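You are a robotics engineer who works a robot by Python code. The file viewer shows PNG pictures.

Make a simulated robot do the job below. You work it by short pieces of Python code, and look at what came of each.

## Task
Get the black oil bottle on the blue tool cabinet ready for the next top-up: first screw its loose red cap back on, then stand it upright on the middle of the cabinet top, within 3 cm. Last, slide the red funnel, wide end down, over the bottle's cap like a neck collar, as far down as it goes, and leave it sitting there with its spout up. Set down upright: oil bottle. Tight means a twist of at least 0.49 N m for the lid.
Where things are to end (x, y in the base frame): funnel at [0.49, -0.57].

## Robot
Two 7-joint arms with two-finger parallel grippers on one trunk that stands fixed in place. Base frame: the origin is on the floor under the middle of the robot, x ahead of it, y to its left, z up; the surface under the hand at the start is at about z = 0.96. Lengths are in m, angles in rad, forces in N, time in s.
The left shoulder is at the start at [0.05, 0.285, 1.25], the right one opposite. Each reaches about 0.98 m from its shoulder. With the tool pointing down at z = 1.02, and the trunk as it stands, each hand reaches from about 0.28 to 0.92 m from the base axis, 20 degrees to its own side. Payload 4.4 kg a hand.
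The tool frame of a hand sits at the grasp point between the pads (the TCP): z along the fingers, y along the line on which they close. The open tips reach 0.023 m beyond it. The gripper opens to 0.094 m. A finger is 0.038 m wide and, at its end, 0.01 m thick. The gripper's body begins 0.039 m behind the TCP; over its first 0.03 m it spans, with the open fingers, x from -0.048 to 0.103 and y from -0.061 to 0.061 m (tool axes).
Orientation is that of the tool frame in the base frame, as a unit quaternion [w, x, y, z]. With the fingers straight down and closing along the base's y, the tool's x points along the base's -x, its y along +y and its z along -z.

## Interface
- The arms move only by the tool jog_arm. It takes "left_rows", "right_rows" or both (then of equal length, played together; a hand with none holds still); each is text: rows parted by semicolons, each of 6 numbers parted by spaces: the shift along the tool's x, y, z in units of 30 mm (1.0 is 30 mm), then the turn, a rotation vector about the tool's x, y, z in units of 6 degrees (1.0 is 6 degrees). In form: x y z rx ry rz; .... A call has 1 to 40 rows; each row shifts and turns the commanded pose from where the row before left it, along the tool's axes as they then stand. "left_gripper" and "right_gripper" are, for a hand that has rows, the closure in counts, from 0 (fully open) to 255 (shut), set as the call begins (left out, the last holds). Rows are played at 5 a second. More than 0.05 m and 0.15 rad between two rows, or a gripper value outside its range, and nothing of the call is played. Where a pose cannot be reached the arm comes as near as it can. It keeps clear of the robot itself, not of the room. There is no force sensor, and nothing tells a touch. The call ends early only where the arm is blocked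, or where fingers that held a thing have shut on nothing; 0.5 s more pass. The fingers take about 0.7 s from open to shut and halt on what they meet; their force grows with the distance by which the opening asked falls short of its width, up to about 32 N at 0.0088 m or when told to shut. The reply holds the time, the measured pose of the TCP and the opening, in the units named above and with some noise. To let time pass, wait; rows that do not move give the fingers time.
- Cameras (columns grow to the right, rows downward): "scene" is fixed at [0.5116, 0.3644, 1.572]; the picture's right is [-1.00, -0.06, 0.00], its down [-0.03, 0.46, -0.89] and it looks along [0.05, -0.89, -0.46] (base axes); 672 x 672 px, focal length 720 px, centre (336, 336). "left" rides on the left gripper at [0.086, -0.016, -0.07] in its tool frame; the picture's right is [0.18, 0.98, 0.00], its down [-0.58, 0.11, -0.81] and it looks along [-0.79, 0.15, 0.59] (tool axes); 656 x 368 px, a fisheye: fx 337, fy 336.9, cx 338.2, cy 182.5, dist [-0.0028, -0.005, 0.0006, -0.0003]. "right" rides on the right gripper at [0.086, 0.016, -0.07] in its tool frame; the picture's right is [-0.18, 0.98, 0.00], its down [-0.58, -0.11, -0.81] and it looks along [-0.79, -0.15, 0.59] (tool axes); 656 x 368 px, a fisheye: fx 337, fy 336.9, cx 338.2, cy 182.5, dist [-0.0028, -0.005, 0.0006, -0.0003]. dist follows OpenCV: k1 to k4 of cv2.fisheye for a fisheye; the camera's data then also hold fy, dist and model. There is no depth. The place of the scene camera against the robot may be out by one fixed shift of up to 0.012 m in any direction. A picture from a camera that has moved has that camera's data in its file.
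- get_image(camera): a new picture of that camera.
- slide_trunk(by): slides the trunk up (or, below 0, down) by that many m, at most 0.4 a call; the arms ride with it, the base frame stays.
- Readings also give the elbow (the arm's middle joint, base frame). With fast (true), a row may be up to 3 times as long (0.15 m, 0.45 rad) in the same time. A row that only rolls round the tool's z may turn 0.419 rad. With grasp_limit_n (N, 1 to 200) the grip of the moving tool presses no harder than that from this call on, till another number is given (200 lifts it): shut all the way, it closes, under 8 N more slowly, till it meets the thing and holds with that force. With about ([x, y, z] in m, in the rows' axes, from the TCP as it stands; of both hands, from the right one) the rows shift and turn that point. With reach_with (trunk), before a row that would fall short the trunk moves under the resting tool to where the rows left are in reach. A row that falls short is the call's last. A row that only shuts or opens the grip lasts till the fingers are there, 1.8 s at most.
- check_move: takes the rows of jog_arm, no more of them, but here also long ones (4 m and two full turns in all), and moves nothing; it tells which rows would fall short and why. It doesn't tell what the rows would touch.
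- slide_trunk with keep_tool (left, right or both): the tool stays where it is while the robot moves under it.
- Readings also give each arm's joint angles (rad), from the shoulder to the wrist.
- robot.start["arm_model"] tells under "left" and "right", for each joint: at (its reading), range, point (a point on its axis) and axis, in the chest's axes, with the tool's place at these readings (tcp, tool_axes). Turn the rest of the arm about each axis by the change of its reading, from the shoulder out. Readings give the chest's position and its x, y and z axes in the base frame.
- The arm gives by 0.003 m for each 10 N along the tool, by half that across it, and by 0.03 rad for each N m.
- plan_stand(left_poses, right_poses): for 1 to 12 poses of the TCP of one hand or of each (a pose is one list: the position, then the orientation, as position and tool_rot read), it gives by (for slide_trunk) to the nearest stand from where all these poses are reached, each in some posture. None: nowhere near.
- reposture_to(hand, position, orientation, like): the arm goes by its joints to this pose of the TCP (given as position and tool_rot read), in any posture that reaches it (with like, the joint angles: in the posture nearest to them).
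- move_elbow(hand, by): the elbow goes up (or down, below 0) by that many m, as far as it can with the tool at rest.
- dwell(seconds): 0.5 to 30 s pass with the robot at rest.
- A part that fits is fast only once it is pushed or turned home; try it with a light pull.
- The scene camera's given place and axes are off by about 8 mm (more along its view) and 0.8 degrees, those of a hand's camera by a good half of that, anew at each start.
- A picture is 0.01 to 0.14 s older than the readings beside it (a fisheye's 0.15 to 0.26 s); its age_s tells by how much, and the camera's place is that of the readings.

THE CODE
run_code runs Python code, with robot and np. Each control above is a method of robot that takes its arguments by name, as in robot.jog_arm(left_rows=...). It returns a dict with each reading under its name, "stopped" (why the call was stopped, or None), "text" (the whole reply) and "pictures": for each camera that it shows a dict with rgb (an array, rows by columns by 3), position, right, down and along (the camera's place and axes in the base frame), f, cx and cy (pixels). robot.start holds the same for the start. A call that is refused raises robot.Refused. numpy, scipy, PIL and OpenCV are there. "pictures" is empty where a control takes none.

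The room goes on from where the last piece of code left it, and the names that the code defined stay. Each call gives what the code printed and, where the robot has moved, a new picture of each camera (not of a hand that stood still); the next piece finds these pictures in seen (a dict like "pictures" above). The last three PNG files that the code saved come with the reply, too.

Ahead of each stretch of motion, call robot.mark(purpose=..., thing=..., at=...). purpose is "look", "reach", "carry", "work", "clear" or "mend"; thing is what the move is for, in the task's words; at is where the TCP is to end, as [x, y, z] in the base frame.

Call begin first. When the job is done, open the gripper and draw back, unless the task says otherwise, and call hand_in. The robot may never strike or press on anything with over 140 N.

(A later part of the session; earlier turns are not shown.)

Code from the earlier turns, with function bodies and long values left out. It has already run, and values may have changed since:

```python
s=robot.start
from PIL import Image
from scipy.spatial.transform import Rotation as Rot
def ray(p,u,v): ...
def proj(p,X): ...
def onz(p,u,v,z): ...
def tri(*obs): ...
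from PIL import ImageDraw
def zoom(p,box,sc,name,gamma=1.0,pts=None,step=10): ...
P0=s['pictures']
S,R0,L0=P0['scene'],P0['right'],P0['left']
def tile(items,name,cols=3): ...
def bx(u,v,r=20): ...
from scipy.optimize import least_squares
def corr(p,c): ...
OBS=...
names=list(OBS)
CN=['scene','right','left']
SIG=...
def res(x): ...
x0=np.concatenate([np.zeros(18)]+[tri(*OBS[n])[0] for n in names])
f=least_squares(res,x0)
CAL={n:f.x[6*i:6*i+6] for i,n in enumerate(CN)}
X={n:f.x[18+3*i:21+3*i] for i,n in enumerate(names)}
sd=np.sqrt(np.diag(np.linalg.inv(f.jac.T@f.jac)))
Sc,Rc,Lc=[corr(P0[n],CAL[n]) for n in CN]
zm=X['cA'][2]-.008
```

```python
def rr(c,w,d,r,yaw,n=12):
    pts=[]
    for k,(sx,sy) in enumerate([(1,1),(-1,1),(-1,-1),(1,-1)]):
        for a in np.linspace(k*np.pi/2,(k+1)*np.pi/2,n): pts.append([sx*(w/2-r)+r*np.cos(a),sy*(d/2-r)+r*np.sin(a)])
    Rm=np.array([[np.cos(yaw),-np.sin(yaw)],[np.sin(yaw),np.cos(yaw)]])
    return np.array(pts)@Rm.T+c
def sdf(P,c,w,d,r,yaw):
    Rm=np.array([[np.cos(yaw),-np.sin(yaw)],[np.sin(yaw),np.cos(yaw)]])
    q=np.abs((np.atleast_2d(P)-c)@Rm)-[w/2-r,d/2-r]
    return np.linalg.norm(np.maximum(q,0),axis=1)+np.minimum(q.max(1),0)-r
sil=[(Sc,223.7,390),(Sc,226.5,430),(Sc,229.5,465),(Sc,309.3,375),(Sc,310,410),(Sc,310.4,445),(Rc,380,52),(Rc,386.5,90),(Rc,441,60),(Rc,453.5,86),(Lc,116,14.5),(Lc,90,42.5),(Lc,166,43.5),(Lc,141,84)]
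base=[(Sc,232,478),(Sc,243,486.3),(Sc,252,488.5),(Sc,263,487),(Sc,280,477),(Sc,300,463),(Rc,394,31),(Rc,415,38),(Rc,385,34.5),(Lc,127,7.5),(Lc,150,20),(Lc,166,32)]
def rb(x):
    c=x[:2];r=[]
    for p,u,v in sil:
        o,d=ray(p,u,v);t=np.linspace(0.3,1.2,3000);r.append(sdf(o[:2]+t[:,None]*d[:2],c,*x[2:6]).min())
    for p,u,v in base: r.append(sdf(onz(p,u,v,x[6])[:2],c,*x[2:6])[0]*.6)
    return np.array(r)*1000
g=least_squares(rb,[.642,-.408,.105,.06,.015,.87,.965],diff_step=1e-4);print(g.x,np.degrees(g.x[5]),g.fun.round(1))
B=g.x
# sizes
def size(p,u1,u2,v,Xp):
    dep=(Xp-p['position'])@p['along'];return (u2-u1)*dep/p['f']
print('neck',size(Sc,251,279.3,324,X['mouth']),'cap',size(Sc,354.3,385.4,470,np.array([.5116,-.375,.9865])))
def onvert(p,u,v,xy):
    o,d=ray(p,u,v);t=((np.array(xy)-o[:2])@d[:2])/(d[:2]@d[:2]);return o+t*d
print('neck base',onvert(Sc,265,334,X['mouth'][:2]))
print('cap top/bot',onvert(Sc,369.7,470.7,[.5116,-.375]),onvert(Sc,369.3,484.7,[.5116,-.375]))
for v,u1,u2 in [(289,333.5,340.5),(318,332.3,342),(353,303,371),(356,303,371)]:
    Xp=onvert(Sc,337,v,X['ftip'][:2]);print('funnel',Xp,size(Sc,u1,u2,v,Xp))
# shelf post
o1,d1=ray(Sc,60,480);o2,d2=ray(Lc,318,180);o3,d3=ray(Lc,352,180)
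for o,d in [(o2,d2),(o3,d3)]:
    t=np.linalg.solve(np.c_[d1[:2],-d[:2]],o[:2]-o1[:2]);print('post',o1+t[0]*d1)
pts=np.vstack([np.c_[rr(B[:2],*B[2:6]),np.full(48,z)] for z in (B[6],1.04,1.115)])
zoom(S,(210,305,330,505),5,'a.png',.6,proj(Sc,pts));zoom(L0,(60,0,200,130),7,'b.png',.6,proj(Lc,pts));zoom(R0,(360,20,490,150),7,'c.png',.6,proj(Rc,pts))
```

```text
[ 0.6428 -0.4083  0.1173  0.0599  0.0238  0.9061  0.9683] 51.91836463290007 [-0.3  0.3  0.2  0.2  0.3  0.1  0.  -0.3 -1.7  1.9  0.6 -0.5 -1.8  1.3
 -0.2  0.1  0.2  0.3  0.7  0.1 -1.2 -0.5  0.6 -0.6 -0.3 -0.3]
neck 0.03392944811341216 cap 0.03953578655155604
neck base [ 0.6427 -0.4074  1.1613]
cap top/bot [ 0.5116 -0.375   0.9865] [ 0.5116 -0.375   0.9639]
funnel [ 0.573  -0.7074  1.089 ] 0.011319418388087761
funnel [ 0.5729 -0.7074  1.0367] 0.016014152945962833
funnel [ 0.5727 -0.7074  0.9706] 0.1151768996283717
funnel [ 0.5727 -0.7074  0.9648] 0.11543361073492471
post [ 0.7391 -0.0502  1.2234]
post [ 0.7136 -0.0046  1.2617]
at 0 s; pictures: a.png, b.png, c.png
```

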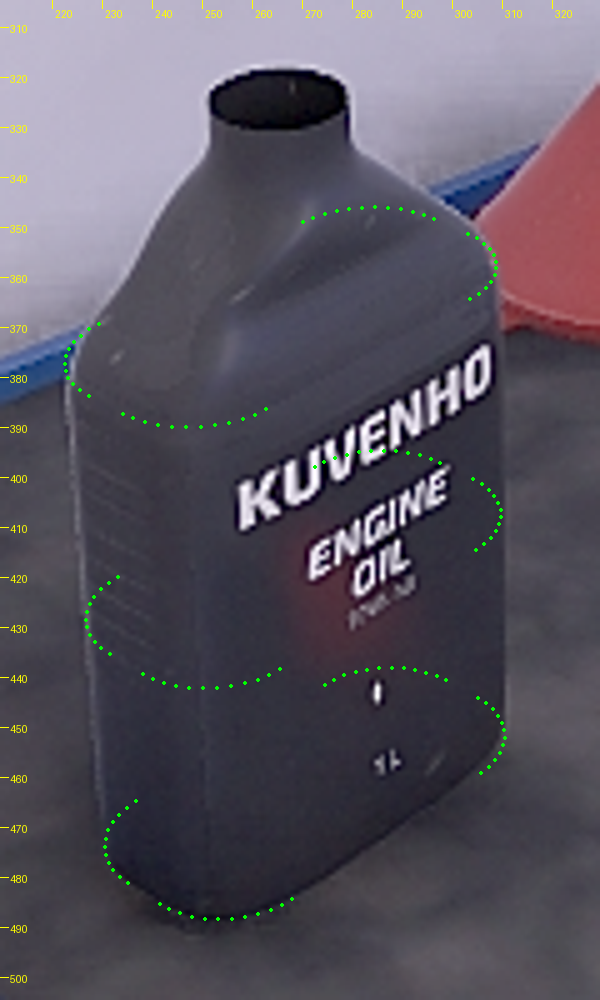

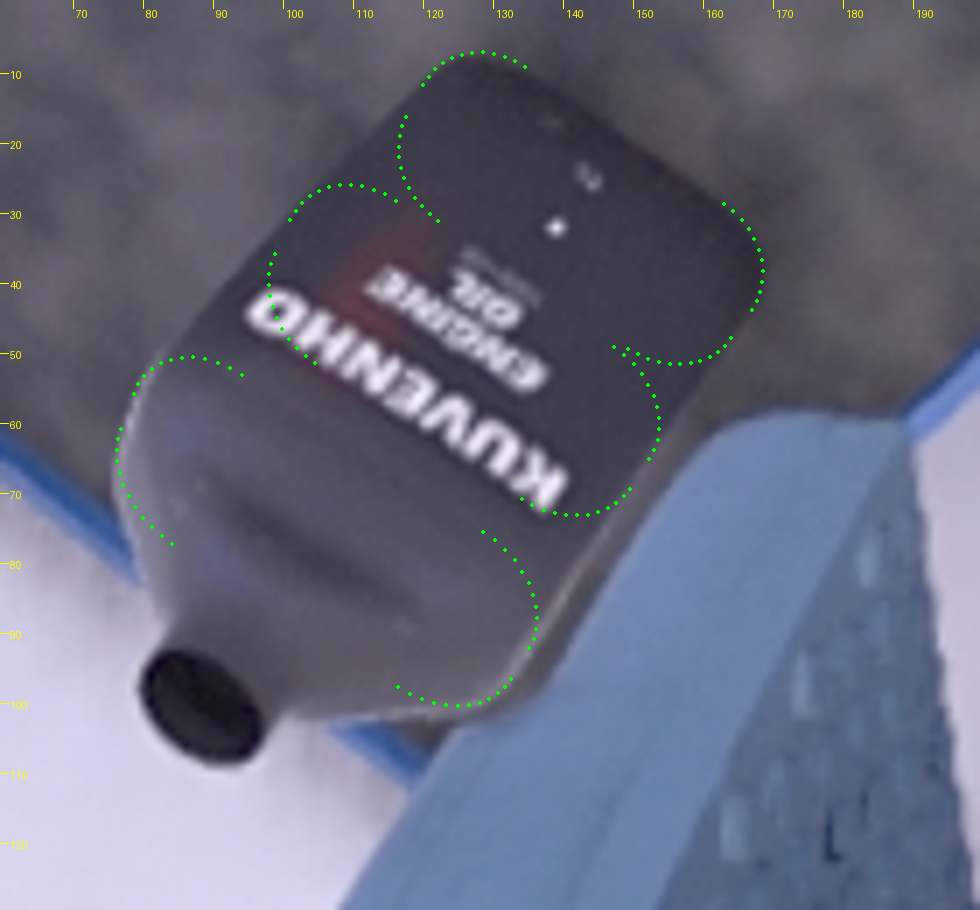

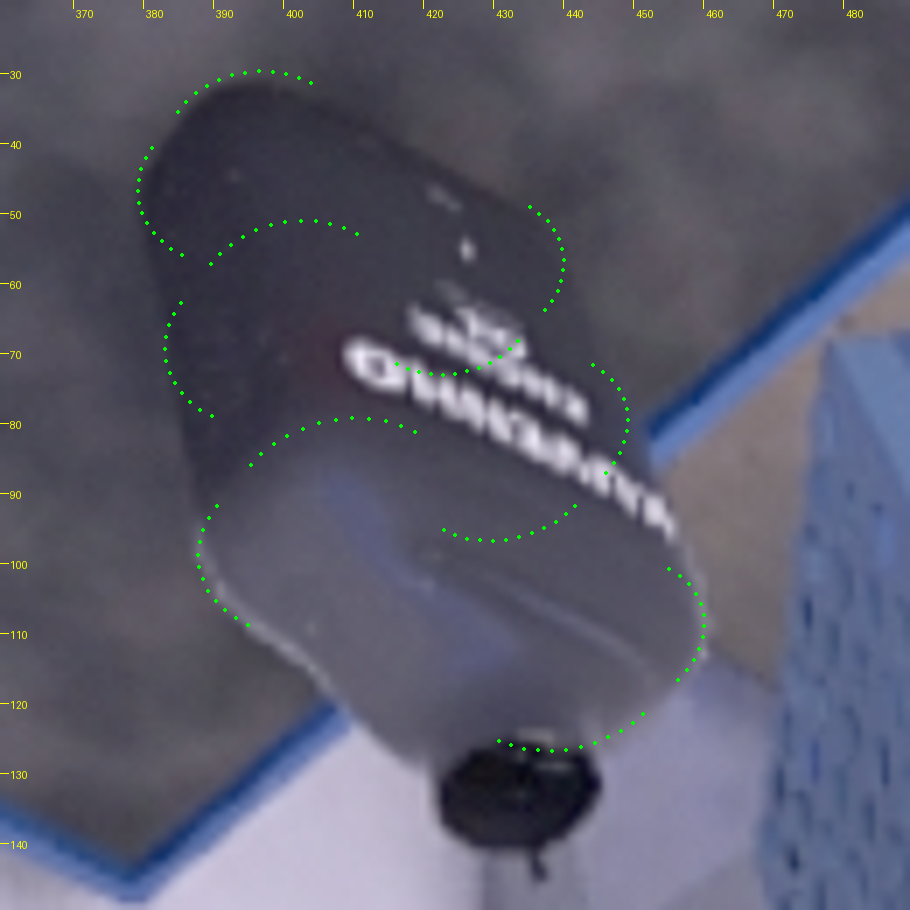

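```python
AM=s['arm_model']
def fk(h,q,chest=np.array([0,0,1.25]),full=False):
    m=AM[h];Rm=np.eye(3);t=np.zeros(3);pts=[]
    for i in range(7):
        a=np.array(m['axis'][i]);a/=np.linalg.norm(a);p=np.array(m['point'][i])
        pts.append(Rm@p+t+chest)
        Ri=Rot.from_rotvec(a*(q[i]-m['at'][i])).as_matrix()
        t=Rm@(p-Ri@p)+t;Rm=Rm@Ri
    o=(Rm@np.array(m['tcp'])+t+chest,Rm@np.array(m['tool_axes']).T)
    return o+(np.array(pts),) if full else o
def ik(h,p,Rm,q0,chest=np.array([0,0,1.25])):
    rg=np.array(AM[h]['range'])
    def r(q):
        a,b=fk(h,q,chest);return np.r_[(a-p)*100,Rot.from_matrix(b@Rm.T).as_rotvec()*30,(q-q0)*.1]
    o=least_squares(r,np.clip(q0,rg[:,0]+1e-4,rg[:,1]-1e-4),bounds=(rg[:,0],rg[:,1]));return o.x,np.linalg.norm(o.fun[:6])
def q2R(q): return Rot.from_quat([q[1],q[2],q[3],q[0]]).as_matrix()
def R2q(Rm): q=Rot.from_matrix(Rm).as_quat();return [float(q[3]),float(q[0]),float(q[1]),float(q[2])]
DOWN=np.diag([-1.,1,-1])
def Rz(d): return Rot.from_euler('z',d,degrees=True).as_matrix()
def side(az,tilt=0):
    a=np.radians(az);t=np.radians(tilt);z=np.array([np.cos(a)*np.cos(t),np.sin(a)*np.cos(t),-np.sin(t)]);x=np.array([np.cos(a)*np.sin(t),np.sin(a)*np.sin(t),np.cos(t)])
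    return np.c_[x,np.cross(z,x),z]
for i in range(4):
    r=robot.get_image(camera='right');p=r['pictures']['right'];print(p['position'],p['along'],p['right'])
print(r['text'],r.keys())
q=np.array(AM['right']['at'])
for p_,y in [([.512,-.375,1.07],0),([.512,-.375,.99],0),([.642,-.408,1.2],0)]:
    q,e=ik('right',np.array(p_),Rz(y)@DOWN,q);print(q,e,fk('right',q,full=True)[2][3])
q=np.array(AM['left']['at'])
pL0,RL0=fk('left',q)
from scipy.spatial.transform import Slerp
sl=Slerp([0,1],Rot.from_matrix([RL0,side(-45)]))
for t in np.linspace(0,1,8):
    q,e=ik('left',pL0+t*(np.array([.55,-.316,1.07])-pL0),sl(t).as_matrix(),q);print(q,round(e,3),fk('left',q,full=True)[2][[3,5]].ravel())
```

```text
[ 0.3093 -0.472   1.4897] [ 0.7917 -0.1501 -0.5922] [0.1866 0.9824 0.0004]
[ 0.3093 -0.472   1.4897] [ 0.7917 -0.1501 -0.5922] [0.1866 0.9824 0.0004]
[ 0.3093 -0.472   1.4897] [ 0.7917 -0.1501 -0.5922] [0.1866 0.9824 0.0004]
[ 0.3093 -0.472   1.4897] [ 0.7917 -0.1501 -0.5922] [0.1866 0.9824 0.0004]
taken dict_keys(['stopped', 'text', 'taken', 'pictures'])
[-0.8052  2.2179  0.5439  2.0177 -1.3011  1.0713 -2.3475] 0.0005564789063844107 [ 0.2503 -0.6138  1.4189]
[-0.969   2.2578  0.5164  1.9885 -1.4132  0.923  -2.2902] 0.00012699165911240438 [ 0.2857 -0.6034  1.3908]
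[-0.8425  2.3477  0.7371  1.5465 -1.0652  1.3468 -2.6576] 0.0004884611741406638 [ 0.2867 -0.5751  1.4413]
[ 1.961   0.0255 -1.1374  1.5013 -1.1721  2.0071 -1.4894] 0.0 [ 0.4355  0.2776  1.4177  0.4246 -0.0819  1.5938]
[ 1.8228  0.0494 -1.1372  1.5602 -1.241   1.739  -1.2446] 0.0 [ 0.455   0.2876  1.3629  0.4539 -0.0734  1.5362]
[ 1.6752  0.0747 -1.1486  1.6346 -1.3796  1.4538 -1.0061] 0.0 [ 0.467   0.2982  1.302   0.4716 -0.0665  1.4675]
[ 1.5189  0.0868 -1.174   1.7016 -1.6028  1.171  -0.7399] 0.0 [ 0.4698  0.303   1.2359  0.4776 -0.0665  1.39  ]
[ 1.3276  0.0619 -1.184   1.7358 -1.9561  0.9463 -0.419 ] 0.0 [ 0.4598  0.2925  1.1561  0.4736 -0.078   1.3074]
[ 1.0541 -0.0301 -1.1244  1.7128 -2.4286  0.8299 -0.1174] 0.0 [ 0.4188  0.2543  1.0504  0.4625 -0.1041  1.2236]
[ 0.4728 -0.4014 -0.7539  1.6135 -2.8623  0.7942 -0.4019] 0.1 [ 0.2366  0.1083  0.9172  0.449  -0.1451  1.1431]
[ 0.4047 -0.4014 -0.7468  1.4358 -2.8623  0.394  -0.2534] 5.294 [ 0.2136  0.1084  0.9053  0.4648 -0.1665  1.0527]
at 0 s; pictures: none, as the robot has not moved
```

```python
C=np.array([.642,-.408])
for az in (-40,-50,-60,-70,-80,-90,-100):
  for tilt in (0,12):
    Rm=side(az,tilt);p=np.r_[C,1.075]-0.03*side(az)[:,2]
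    r=robot.plan_stand(left_poses=[list(p)+R2q(Rm)])
    out=[]
    for cz in (1.25,1.2,1.15,1.1):
        best=min((ik('left',p,Rm,np.array([1.4,-.3,-1.4,1.,q5,.3,q7]),np.array([0,0,cz])) for q5,q7 in [(0,0),(-1.5,0),(1.5,0)]),key=lambda a:a[1]);out.append(round(best[1],2))
    print(az,tilt,r['text'].replace('\n',' '),out,best[0].round(2))
```

```text
-40 0 by: -0.1 [np.float64(0.0), np.float64(0.0), np.float64(0.0), np.float64(0.0)] [ 1.71 -0.4  -1.81  1.08  0.05 -0.77 -1.29]
-40 12 by: -0.1 [np.float64(0.01), np.float64(0.0), np.float64(0.0), np.float64(0.0)] [ 1.53 -0.39 -1.49  1.07 -2.86  0.8   1.27]
-50 0 by: -0.1 [np.float64(0.0), np.float64(0.0), np.float64(0.0), np.float64(0.0)] [ 1.87 -0.4  -2.02  1.1  -0.06 -0.58 -0.89]
-50 12 by: -0.1 [np.float64(0.0), np.float64(0.0), np.float64(0.0), np.float64(0.0)] [ 1.29 -0.39 -1.18  1.08 -2.84  0.69  0.76]
-60 0 by: -0.1 [np.float64(0.0), np.float64(0.0), np.float64(0.0), np.float64(0.0)] [ 1.81 -0.35 -1.98  1.08 -0.39 -0.4  -0.69]
-60 12 by: -0.1 [np.float64(0.0), np.float64(0.0), np.float64(0.0), np.float64(0.0)] [ 1.32 -0.35 -1.2   1.06 -2.52  0.54  0.5 ]
-70 0 by: -0.1 [np.float64(0.0), np.float64(0.0), np.float64(0.0), np.float64(0.0)] [ 1.59 -0.28 -1.68  1.02 -0.78 -0.11 -0.71]
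-70 12 by: -0.1 [np.float64(0.0), np.float64(0.0), np.float64(0.0), np.float64(0.0)] [ 1.82 -0.33 -1.93  1.01 -0.55 -0.02 -0.56]
-80 0 by: -0.1 [np.float64(0.0), np.float64(0.0), np.float64(0.0), np.float64(0.0)] [ 1.41 -0.3  -1.37  0.92 -0.71  0.23 -1.12]
-80 12 by: -0.1 [np.float64(0.0), np.float64(0.0), np.float64(0.0), np.float64(0.0)] [ 1.62 -0.3  -1.64  0.9  -0.66  0.26 -0.85]
-90 0 by: -0.1 [np.float64(0.0), np.float64(0.0), np.float64(0.0), np.float64(0.0)] [ 1.37 -0.35 -1.24  0.76  2.5  -0.53  1.83]
-90 12 by: -0.1 [np.float64(0.0), np.float64(0.0), np.float64(0.0), np.float64(0.0)] [ 1.56 -0.34 -1.51  0.75 -0.55  0.54 -1.13]
-100 0 by: None [np.float64(1.82), np.float64(1.13), np.float64(0.68), np.float64(0.45)] [ 1.53 -0.4  -1.57  0.57 -0.01  0.77 -1.6 ]
-100 12 by: None [np.float64(1.55), np.float64(1.02), np.float64(0.72), np.float64(0.65)] [ 1.58 -0.4  -1.57  0.57  2.84 -0.79  1.79]
at 0 s; pictures: scene
```

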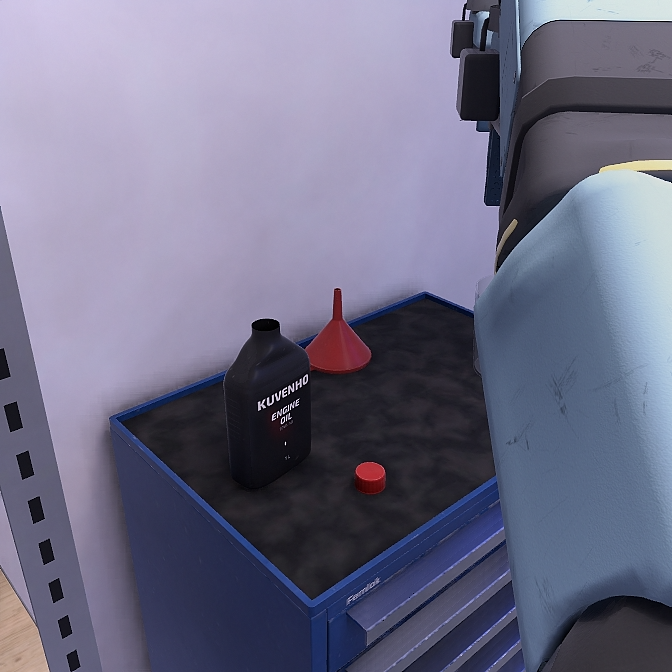

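```python
from scipy.interpolate import CubicSpline, PchipInterpolator
from scipy.ndimage import gaussian_filter1d
CMD={h:(np.array(AM[h]['tcp'])+[0,0,1.25],np.array(Rot.from_matrix(np.array(AM[h]['tool_axes']).T).as_matrix())) for h in ('left','right')}
LOG=[]
def path(h,wps,v=0.035,w=0.12,n=None,blend=0.06,ramp=2.5):
    """smooth path through waypoints -> list of poses (one per row)"""
    P=[CMD[h][0]]+[np.array(a,float) for a,_ in wps];Rs=[CMD[h][1]]
    for _,b in wps: Rs.append(Rs[-1] if b is None else b)
    cost=[max(np.linalg.norm(P[i+1]-P[i])/v,Rot.from_matrix(Rs[i].T@Rs[i+1]).magnitude()/w,1e-3) for i in range(len(wps))]
    T=np.r_[0,np.cumsum(cost)];L=T[-1];T/=L
    if n is None:n=int(np.ceil(L+min(ramp,L)))
    tt=np.linspace(0,1,401);PP=np.array([np.interp(tt,T,np.array(P)[:,k]) for k in range(3)]).T
    if len(wps)>1 and blend:
        ext=np.vstack([2*PP[0]-PP[:0:-1],PP,2*PP[-1]-PP[-2::-1]]);PP=gaussian_filter1d(ext,blend*400,axis=0)[400:801]
    sl=Slerp(T,Rot.from_matrix(Rs))
    k=np.arange(n)+.5;vel=np.minimum(1,np.minimum(k,n-k)/ramp);sv=np.clip(np.cumsum(vel)/vel.sum(),0,1)
    return [(np.array([np.interp(u,tt,PP[:,j]) for j in range(3)]),sl(u).as_matrix()) for u in sv]
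def rows(h,poses):
    p,Rm=CMD[h];o=[]
    for a,b in poses:
        d=Rm.T@(a-p)/.03;t=np.degrees(Rot.from_matrix(Rm.T@b).as_rotvec())/6
        o.append(' '.join(f'{x:.5f}' for x in np.round(np.r_[d,t],5)+0.0));p,Rm=a,b
    return '; '.join(o)
def report(r,hs=('left','right')):
    LOG.append((r,{h:(CMD[h][0].copy(),CMD[h][1].copy()) for h in CMD}))
    print('t',r['time_s'],'stopped',r['stopped'],'chest',r['chest position'])
    for h in hs:
        print(h,'pos',r[h+'_position'],'err mm',((np.array(r[h+'_position'])-CMD[h][0])*1000).round(1),'rot err deg',np.degrees(Rot.from_matrix(q2R(r[h+'_tool_rot'])@CMD[h][1].T).as_rotvec()).round(2),'w',r[h+'_gripper_width'],'\n  q',r[h+'_joint angles'],'elbow',r[h+'_elbow'])
def go(left=None,right=None,lg=None,rg=None,**kw):
    a=dict(kw)
    if left:a['left_rows']=rows('left',left)
    if right:a['right_rows']=rows('right',right)
    if lg is not None:a['left_gripper']=lg
    if rg is not None:a['right_gripper']=rg
    r=robot.jog_arm(**a)
    if left:CMD['left']=left[-1]
    if right:CMD['right']=right[-1]
    report(r)
    if r['stopped']:print(r['text'])
    return r
def chk(left=None,right=None):
    a={}
    if left:a['left_rows']=rows('left',left)
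    if right:a['right_rows']=rows('right',right)
    r=robot.check_move(**a);print(r['text']);return r
def cnt(w): return int(round(255*(1-w/0.094)))
def snap(c,n=1):
    ps=[robot.get_image(camera=c)['pictures'][c] for _ in range(n)]
    p=dict(ps[-1]);p['rgb']=np.mean([q['rgb'] for q in ps],0).round().astype(np.uint8);p['cam']=c;return p
robot.mark(purpose='reach',thing='red cap',at=[.512,-.375,.991])
r=robot.slide_trunk(by=-0.1)
for h in CMD: CMD[h]=(CMD[h][0]+[0,0,-.1],CMD[h][1])
report(r)
pp=path('right',[([.5116,-.375,1.06],Rz(-32)@DOWN)]);print(len(pp))
c=chk(right=pp)
if 'short' not in c['text'] or 'no row' in c['text'].lower(): r=go(right=pp,rg=cnt(.07));print(r['text'])
```

```text
t 1.8 stopped None chest [-0.0012, 0.0008, 1.1513]
left pos [0.423, -0.0816, 1.3345] err mm [-1.6  0.4  2.7] rot err deg [ 0.01 -0.    0.01] w 0.0938 
  q [1.96, 0.024, -1.133, 1.499, -1.173, 2.011, -1.489] elbow [0.437, 0.2778, 1.3203]
right pos [0.3955, -0.4881, 1.3198] err mm [ 0.  -0.1  1.4] rot err deg [ 0.    0.   -0.06] w 0.0941 
  q [0.007, 2.002, 0.552, 1.868, -0.958, 1.916, -2.613] elbow [0.0642, -0.6627, 1.3349]
12
every row is in reach
t 4.7 stopped None chest [-0.0008, 0.0007, 1.1512]
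left pos [0.4238, -0.0816, 1.3336] err mm [-0.8  0.4  1.8] rot err deg [ 0.01 -0.    0.01] w 0.0938 
  q [1.96, 0.024, -1.134, 1.501, -1.173, 2.011, -1.489] elbow [0.437, 0.2778, 1.3203]
right pos [0.5125, -0.3732, 1.0608] err mm [0.9 1.8 0.8] rot err deg [-0.08  0.14 -0.05] w 0.0701 
  q [-0.578, 2.283, 0.475, 2.002, -1.1, 1.155, -1.883] elbow [0.2182, -0.5988, 1.3733]
time_s: 4.7
left_position: [0.4238, -0.0816, 1.3336]
left_tool_rot: [0.0, 0.0, 1.0, 0.0]
left_gripper_width: 0.0938
left_joint angles: [1.96, 0.024, -1.134, 1.501, -1.173, 2.011, -1.489]
left_elbow: [0.437, 0.2778, 1.3203]
right_position: [0.5125, -0.3732, 1.0608]
right_tool_rot: [-0.001, 0.276, 0.961, -0.001]
right_gripper_width: 0.0701
right_joint angles: [-0.578, 2.283, 0.475, 2.002, -1.1, 1.155, -1.883]
right_elbow: [0.2182, -0.5988, 1.3733]
right joints allow a turn about the tool's z of: [5.061, -1.222]
trunk travel left (down, up): [-0.23, 0.334]
chest position: [-0.0008, 0.0007, 1.1512]
chest axes: [[1.0, 0.0, -0.0001], [0.0, 1.0, -0.0001], [0.0001, 0.0001, 1.0]]
at 5 s; pictures: scene, right, left
```

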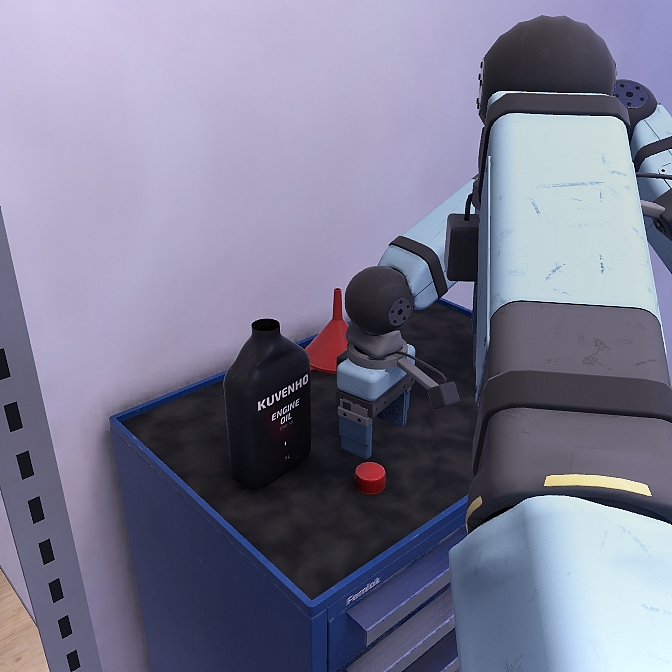

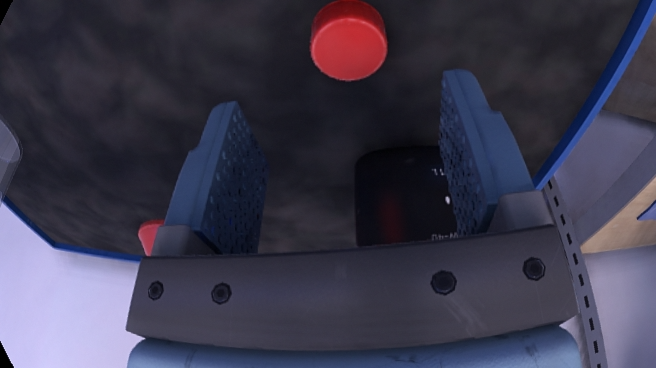

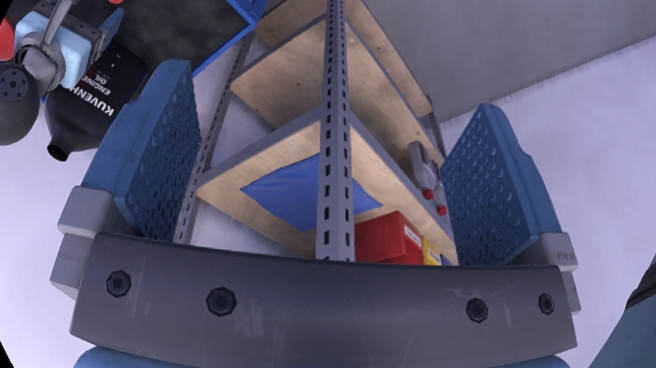

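```python
S1,R1,L1=snap('scene',3),snap('right',3),snap('left',3)
C1={h:CMD[h] for h in CMD}
def mount(p,T):
    return T[1].T@(p['position']-T[0]),(T[1].T@np.array([p['right'],p['down'],p['along']]).T).T.ravel()
T0={h:(np.array(AM[h]['tcp'])+[0,0,1.25],np.array(Rot.from_matrix(np.array(AM[h]['tool_axes']).T).as_matrix())) for h in ('left','right')}
print(mount(R0,T0['right']));print(mount(R1,CMD['right']));print(mount(L0,T0['left']));print(mount(L1,CMD['left']))
Rc1=corr(R1,CAL['right'])
def tips(T,w): return np.array([T[0]+T[1]@[sx*.019,sy*w/2,.023] for sx in (1,-1) for sy in (1,-1)])
def circ(c,r,n=24,Rm=np.eye(3)): a=np.linspace(0,2*np.pi,n,endpoint=False);return np.array(c)+np.c_[r*np.cos(a),r*np.sin(a),0*a]@Rm.T
pts=np.vstack([tips(CMD['right'],.0701),circ([.5116,-.375,.9865],.0197),X['drop'],X['1L'],X['cC']])
zoom(R1,(180,0,520,250),5,'a.png',.7,proj(Rc1,pts))
zoom(S1,(320,350,470,500),8,'b.png',.7,proj(Sc,pts))
zoom(L1,(0,0,280,180),5,'c.png',.7,proj(corr(L1,CAL['left']),np.vstack([pts,X['mouth'],X['cB']])))
```

```text
(array([ 0.0862,  0.0159, -0.0713]), array([-0.1857,  0.9826, -0.0004, -0.5819, -0.1103, -0.8058, -0.7918,
       -0.1494,  0.5922]))
(array([ 0.0856,  0.0201, -0.0703]), array([-0.186 ,  0.9826,  0.004 , -0.5815, -0.1068, -0.8066, -0.792 ,
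       -0.1524,  0.5911]))
(array([ 0.0866, -0.0166, -0.0698]), array([ 0.1832,  0.9831,  0.0003, -0.5823,  0.1088, -0.8057, -0.7921,
        0.1474,  0.5924]))
(array([ 0.0866, -0.0163, -0.0704]), array([ 0.185 ,  0.9827, -0.0012, -0.5812,  0.1085, -0.8065, -0.7925,
        0.1499,  0.5912]))
at 5 s; pictures: a.png, b.png, c.png
```

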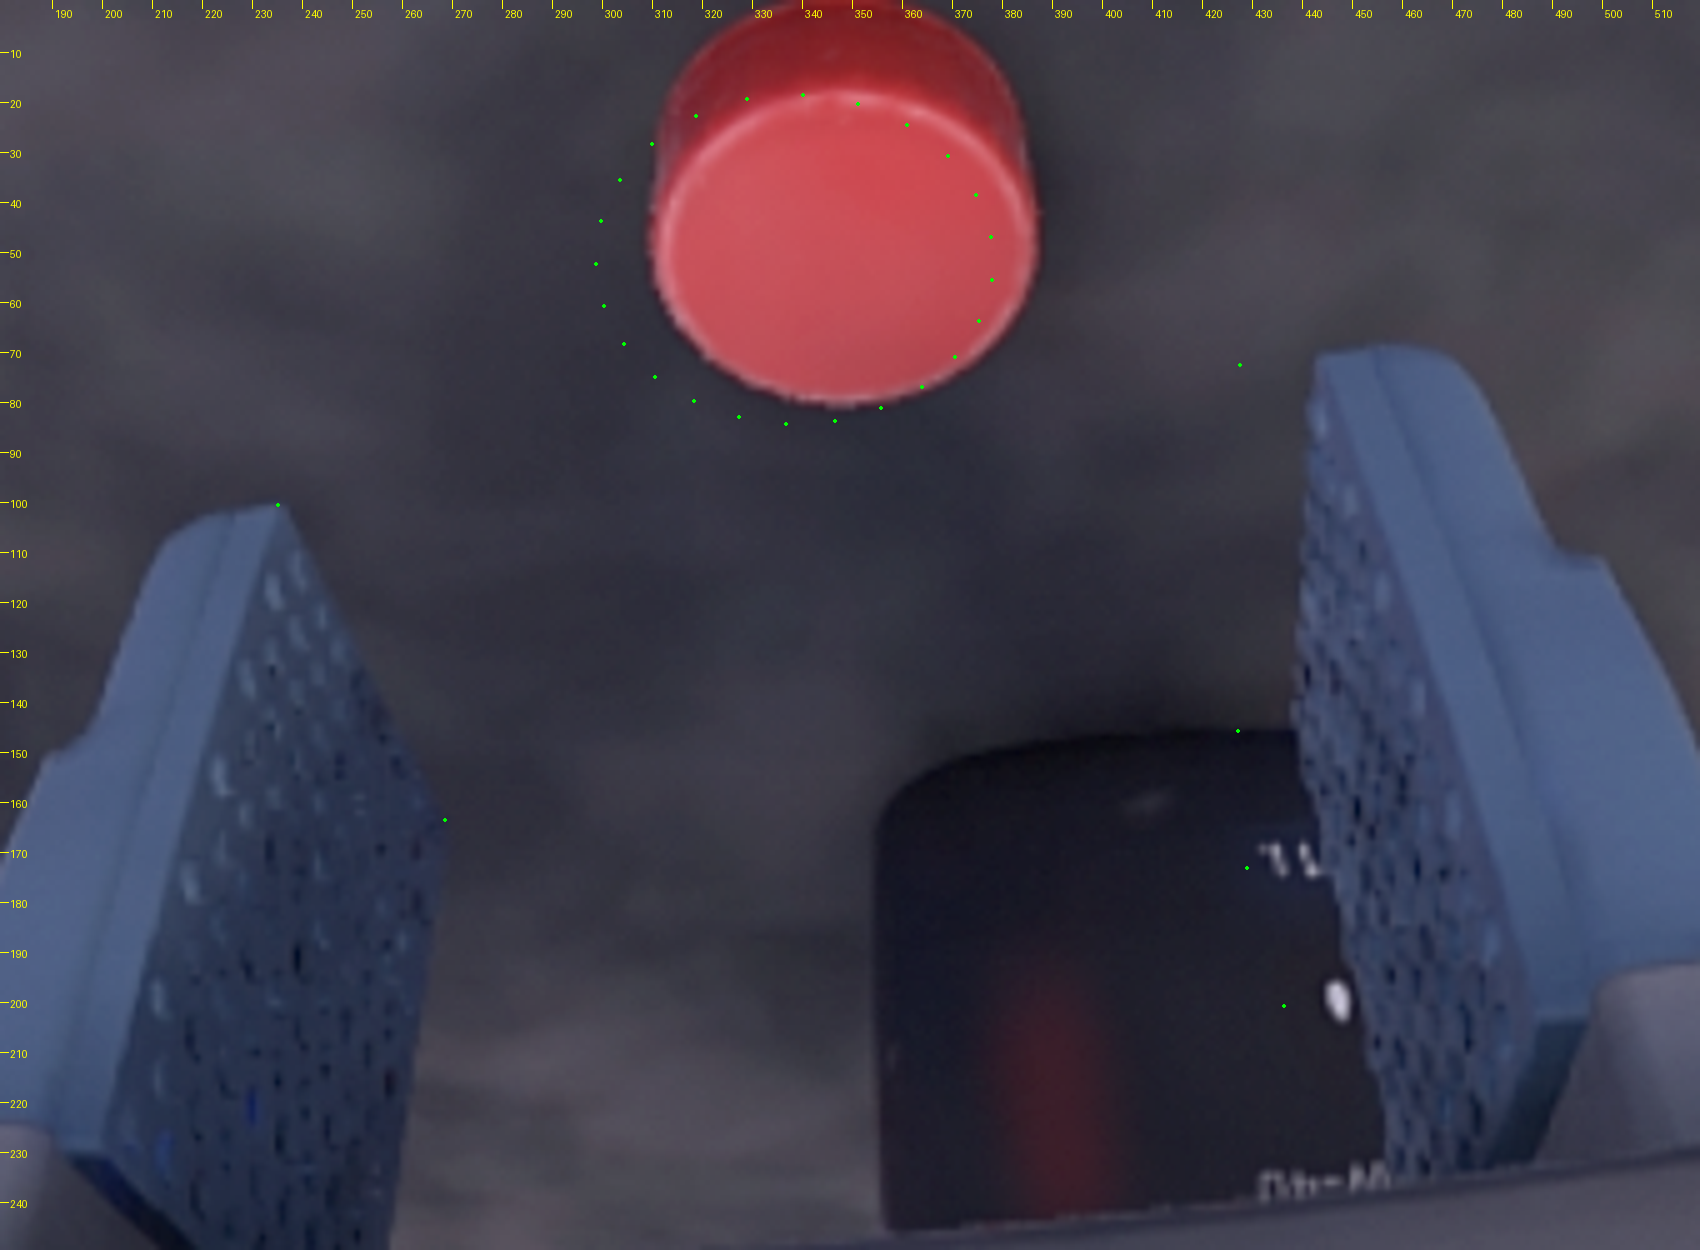

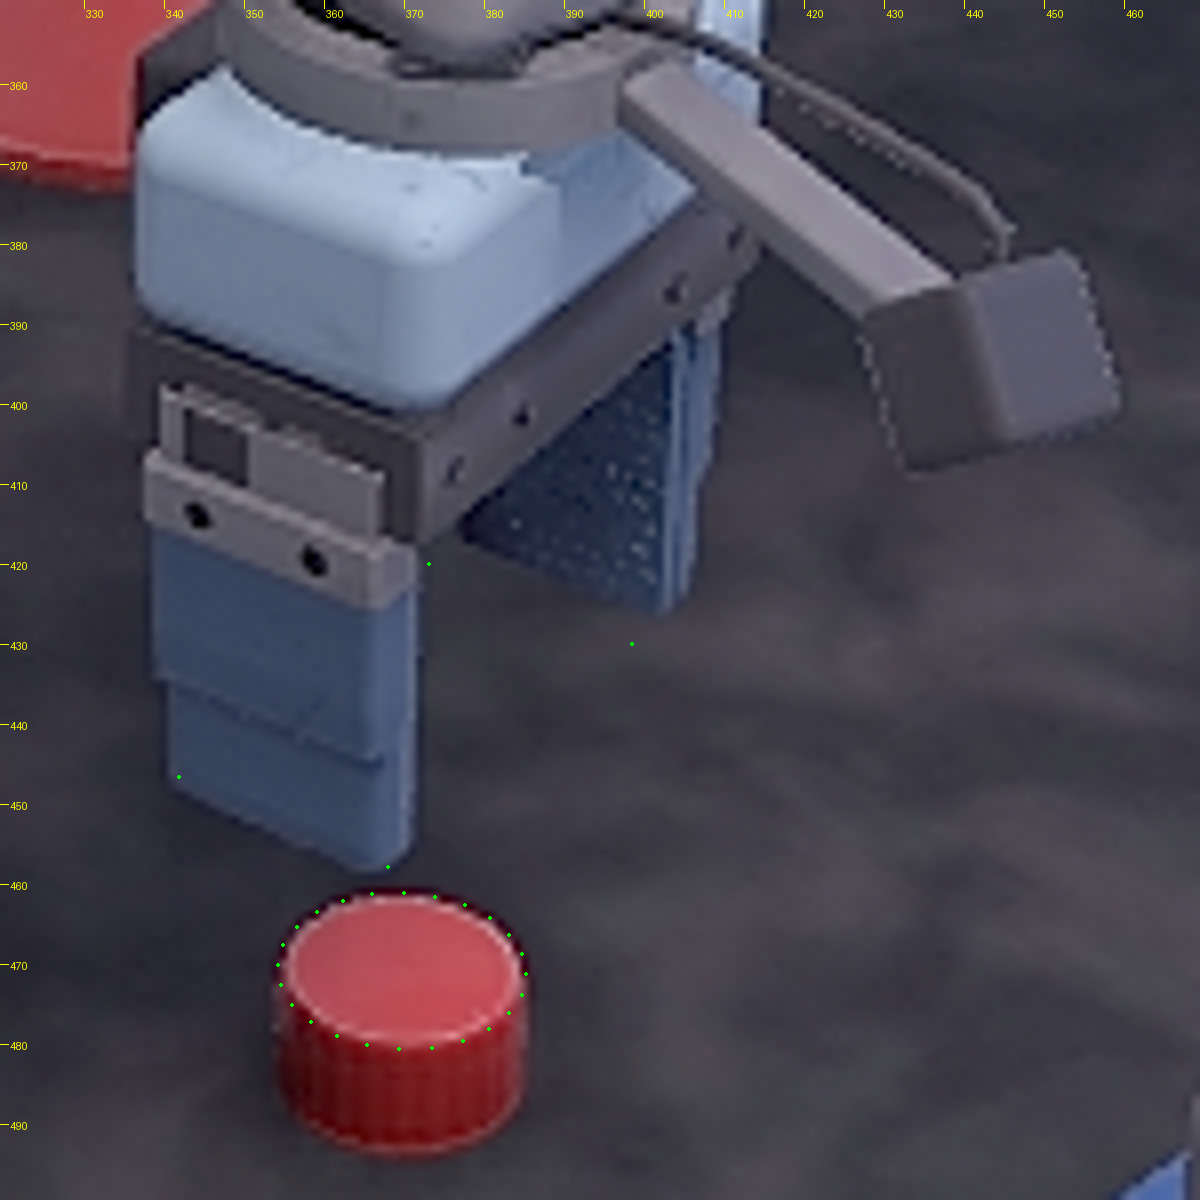

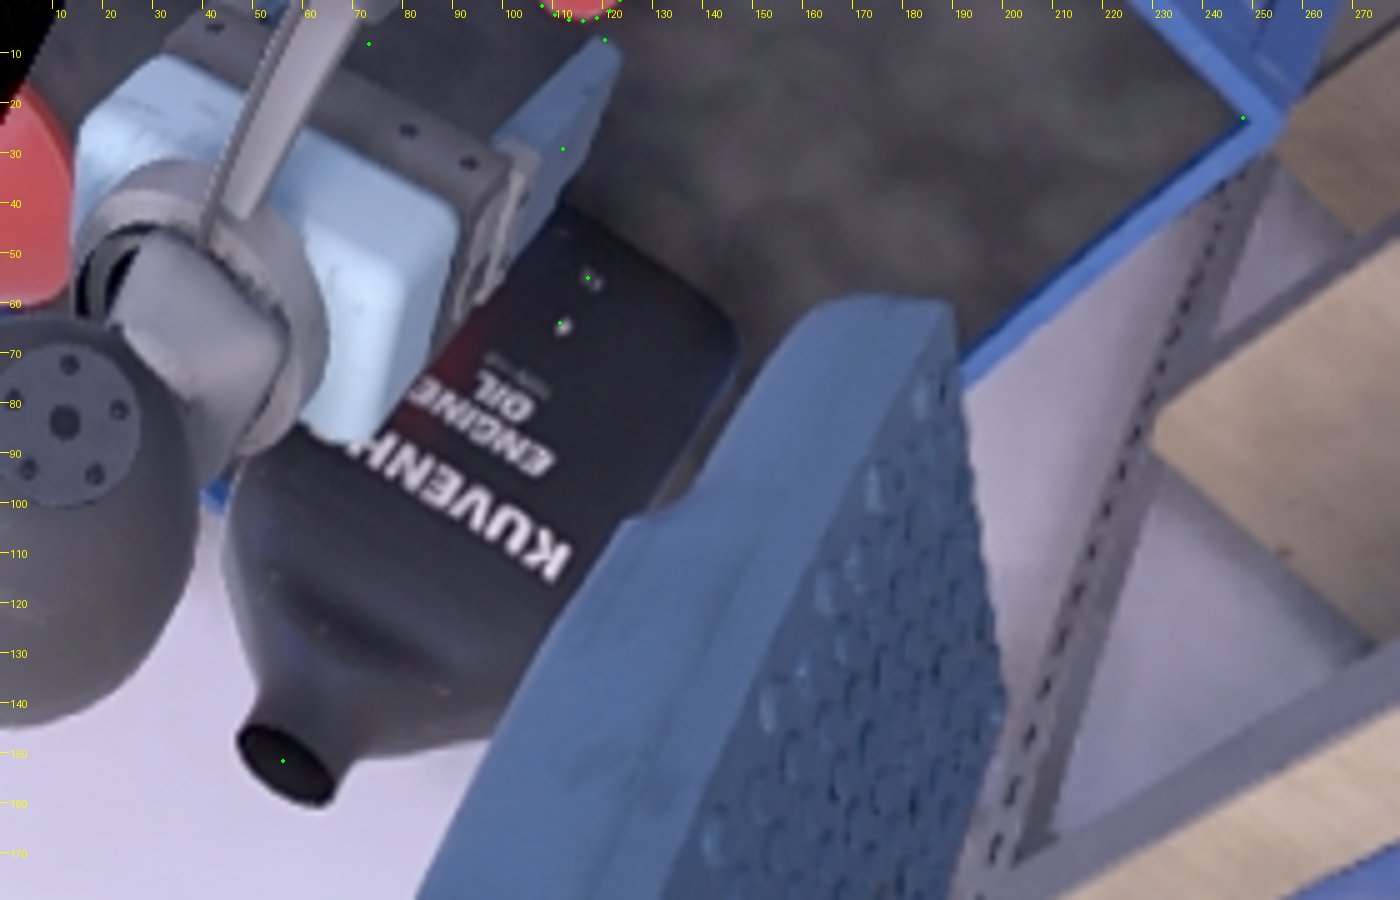

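```python
print(seen['right']['position'],R1['position'],snap('right')['position'])
tile([(R1,bx(156,290,16),14,.6),(R1,bx(220,293,16),14,.6),(R1,bx(443,282,16),14,.6),(R1,bx(534,268,16),14,.6),(L1,bx(118,283,16),14,.6),(L1,bx(220,301,16),14,.6),(L1,bx(477,310,16),14,.6),(L1,bx(546,304,16),14,.6)],'a.png',4)
tile([(R0,bx(207,110,16),14,.6),(R0,bx(242,170,16),14,.6),(R0,bx(478,70,16),14,.6),(R0,bx(468,140,16),14,.6),(L1,bx(480,105,16),14,.6),(L1,bx(441,168,16),14,.6),(R1,bx(55,245,16),14,.6),(L1,bx(248,24,16),14,.6)],'b.png',4)
```

```text
[ 0.4496 -0.3126  1.1303] [ 0.4496 -0.3126  1.1303] [ 0.4496 -0.3126  1.1303]
at 5 s; pictures: a.png, t.png, b.png
```

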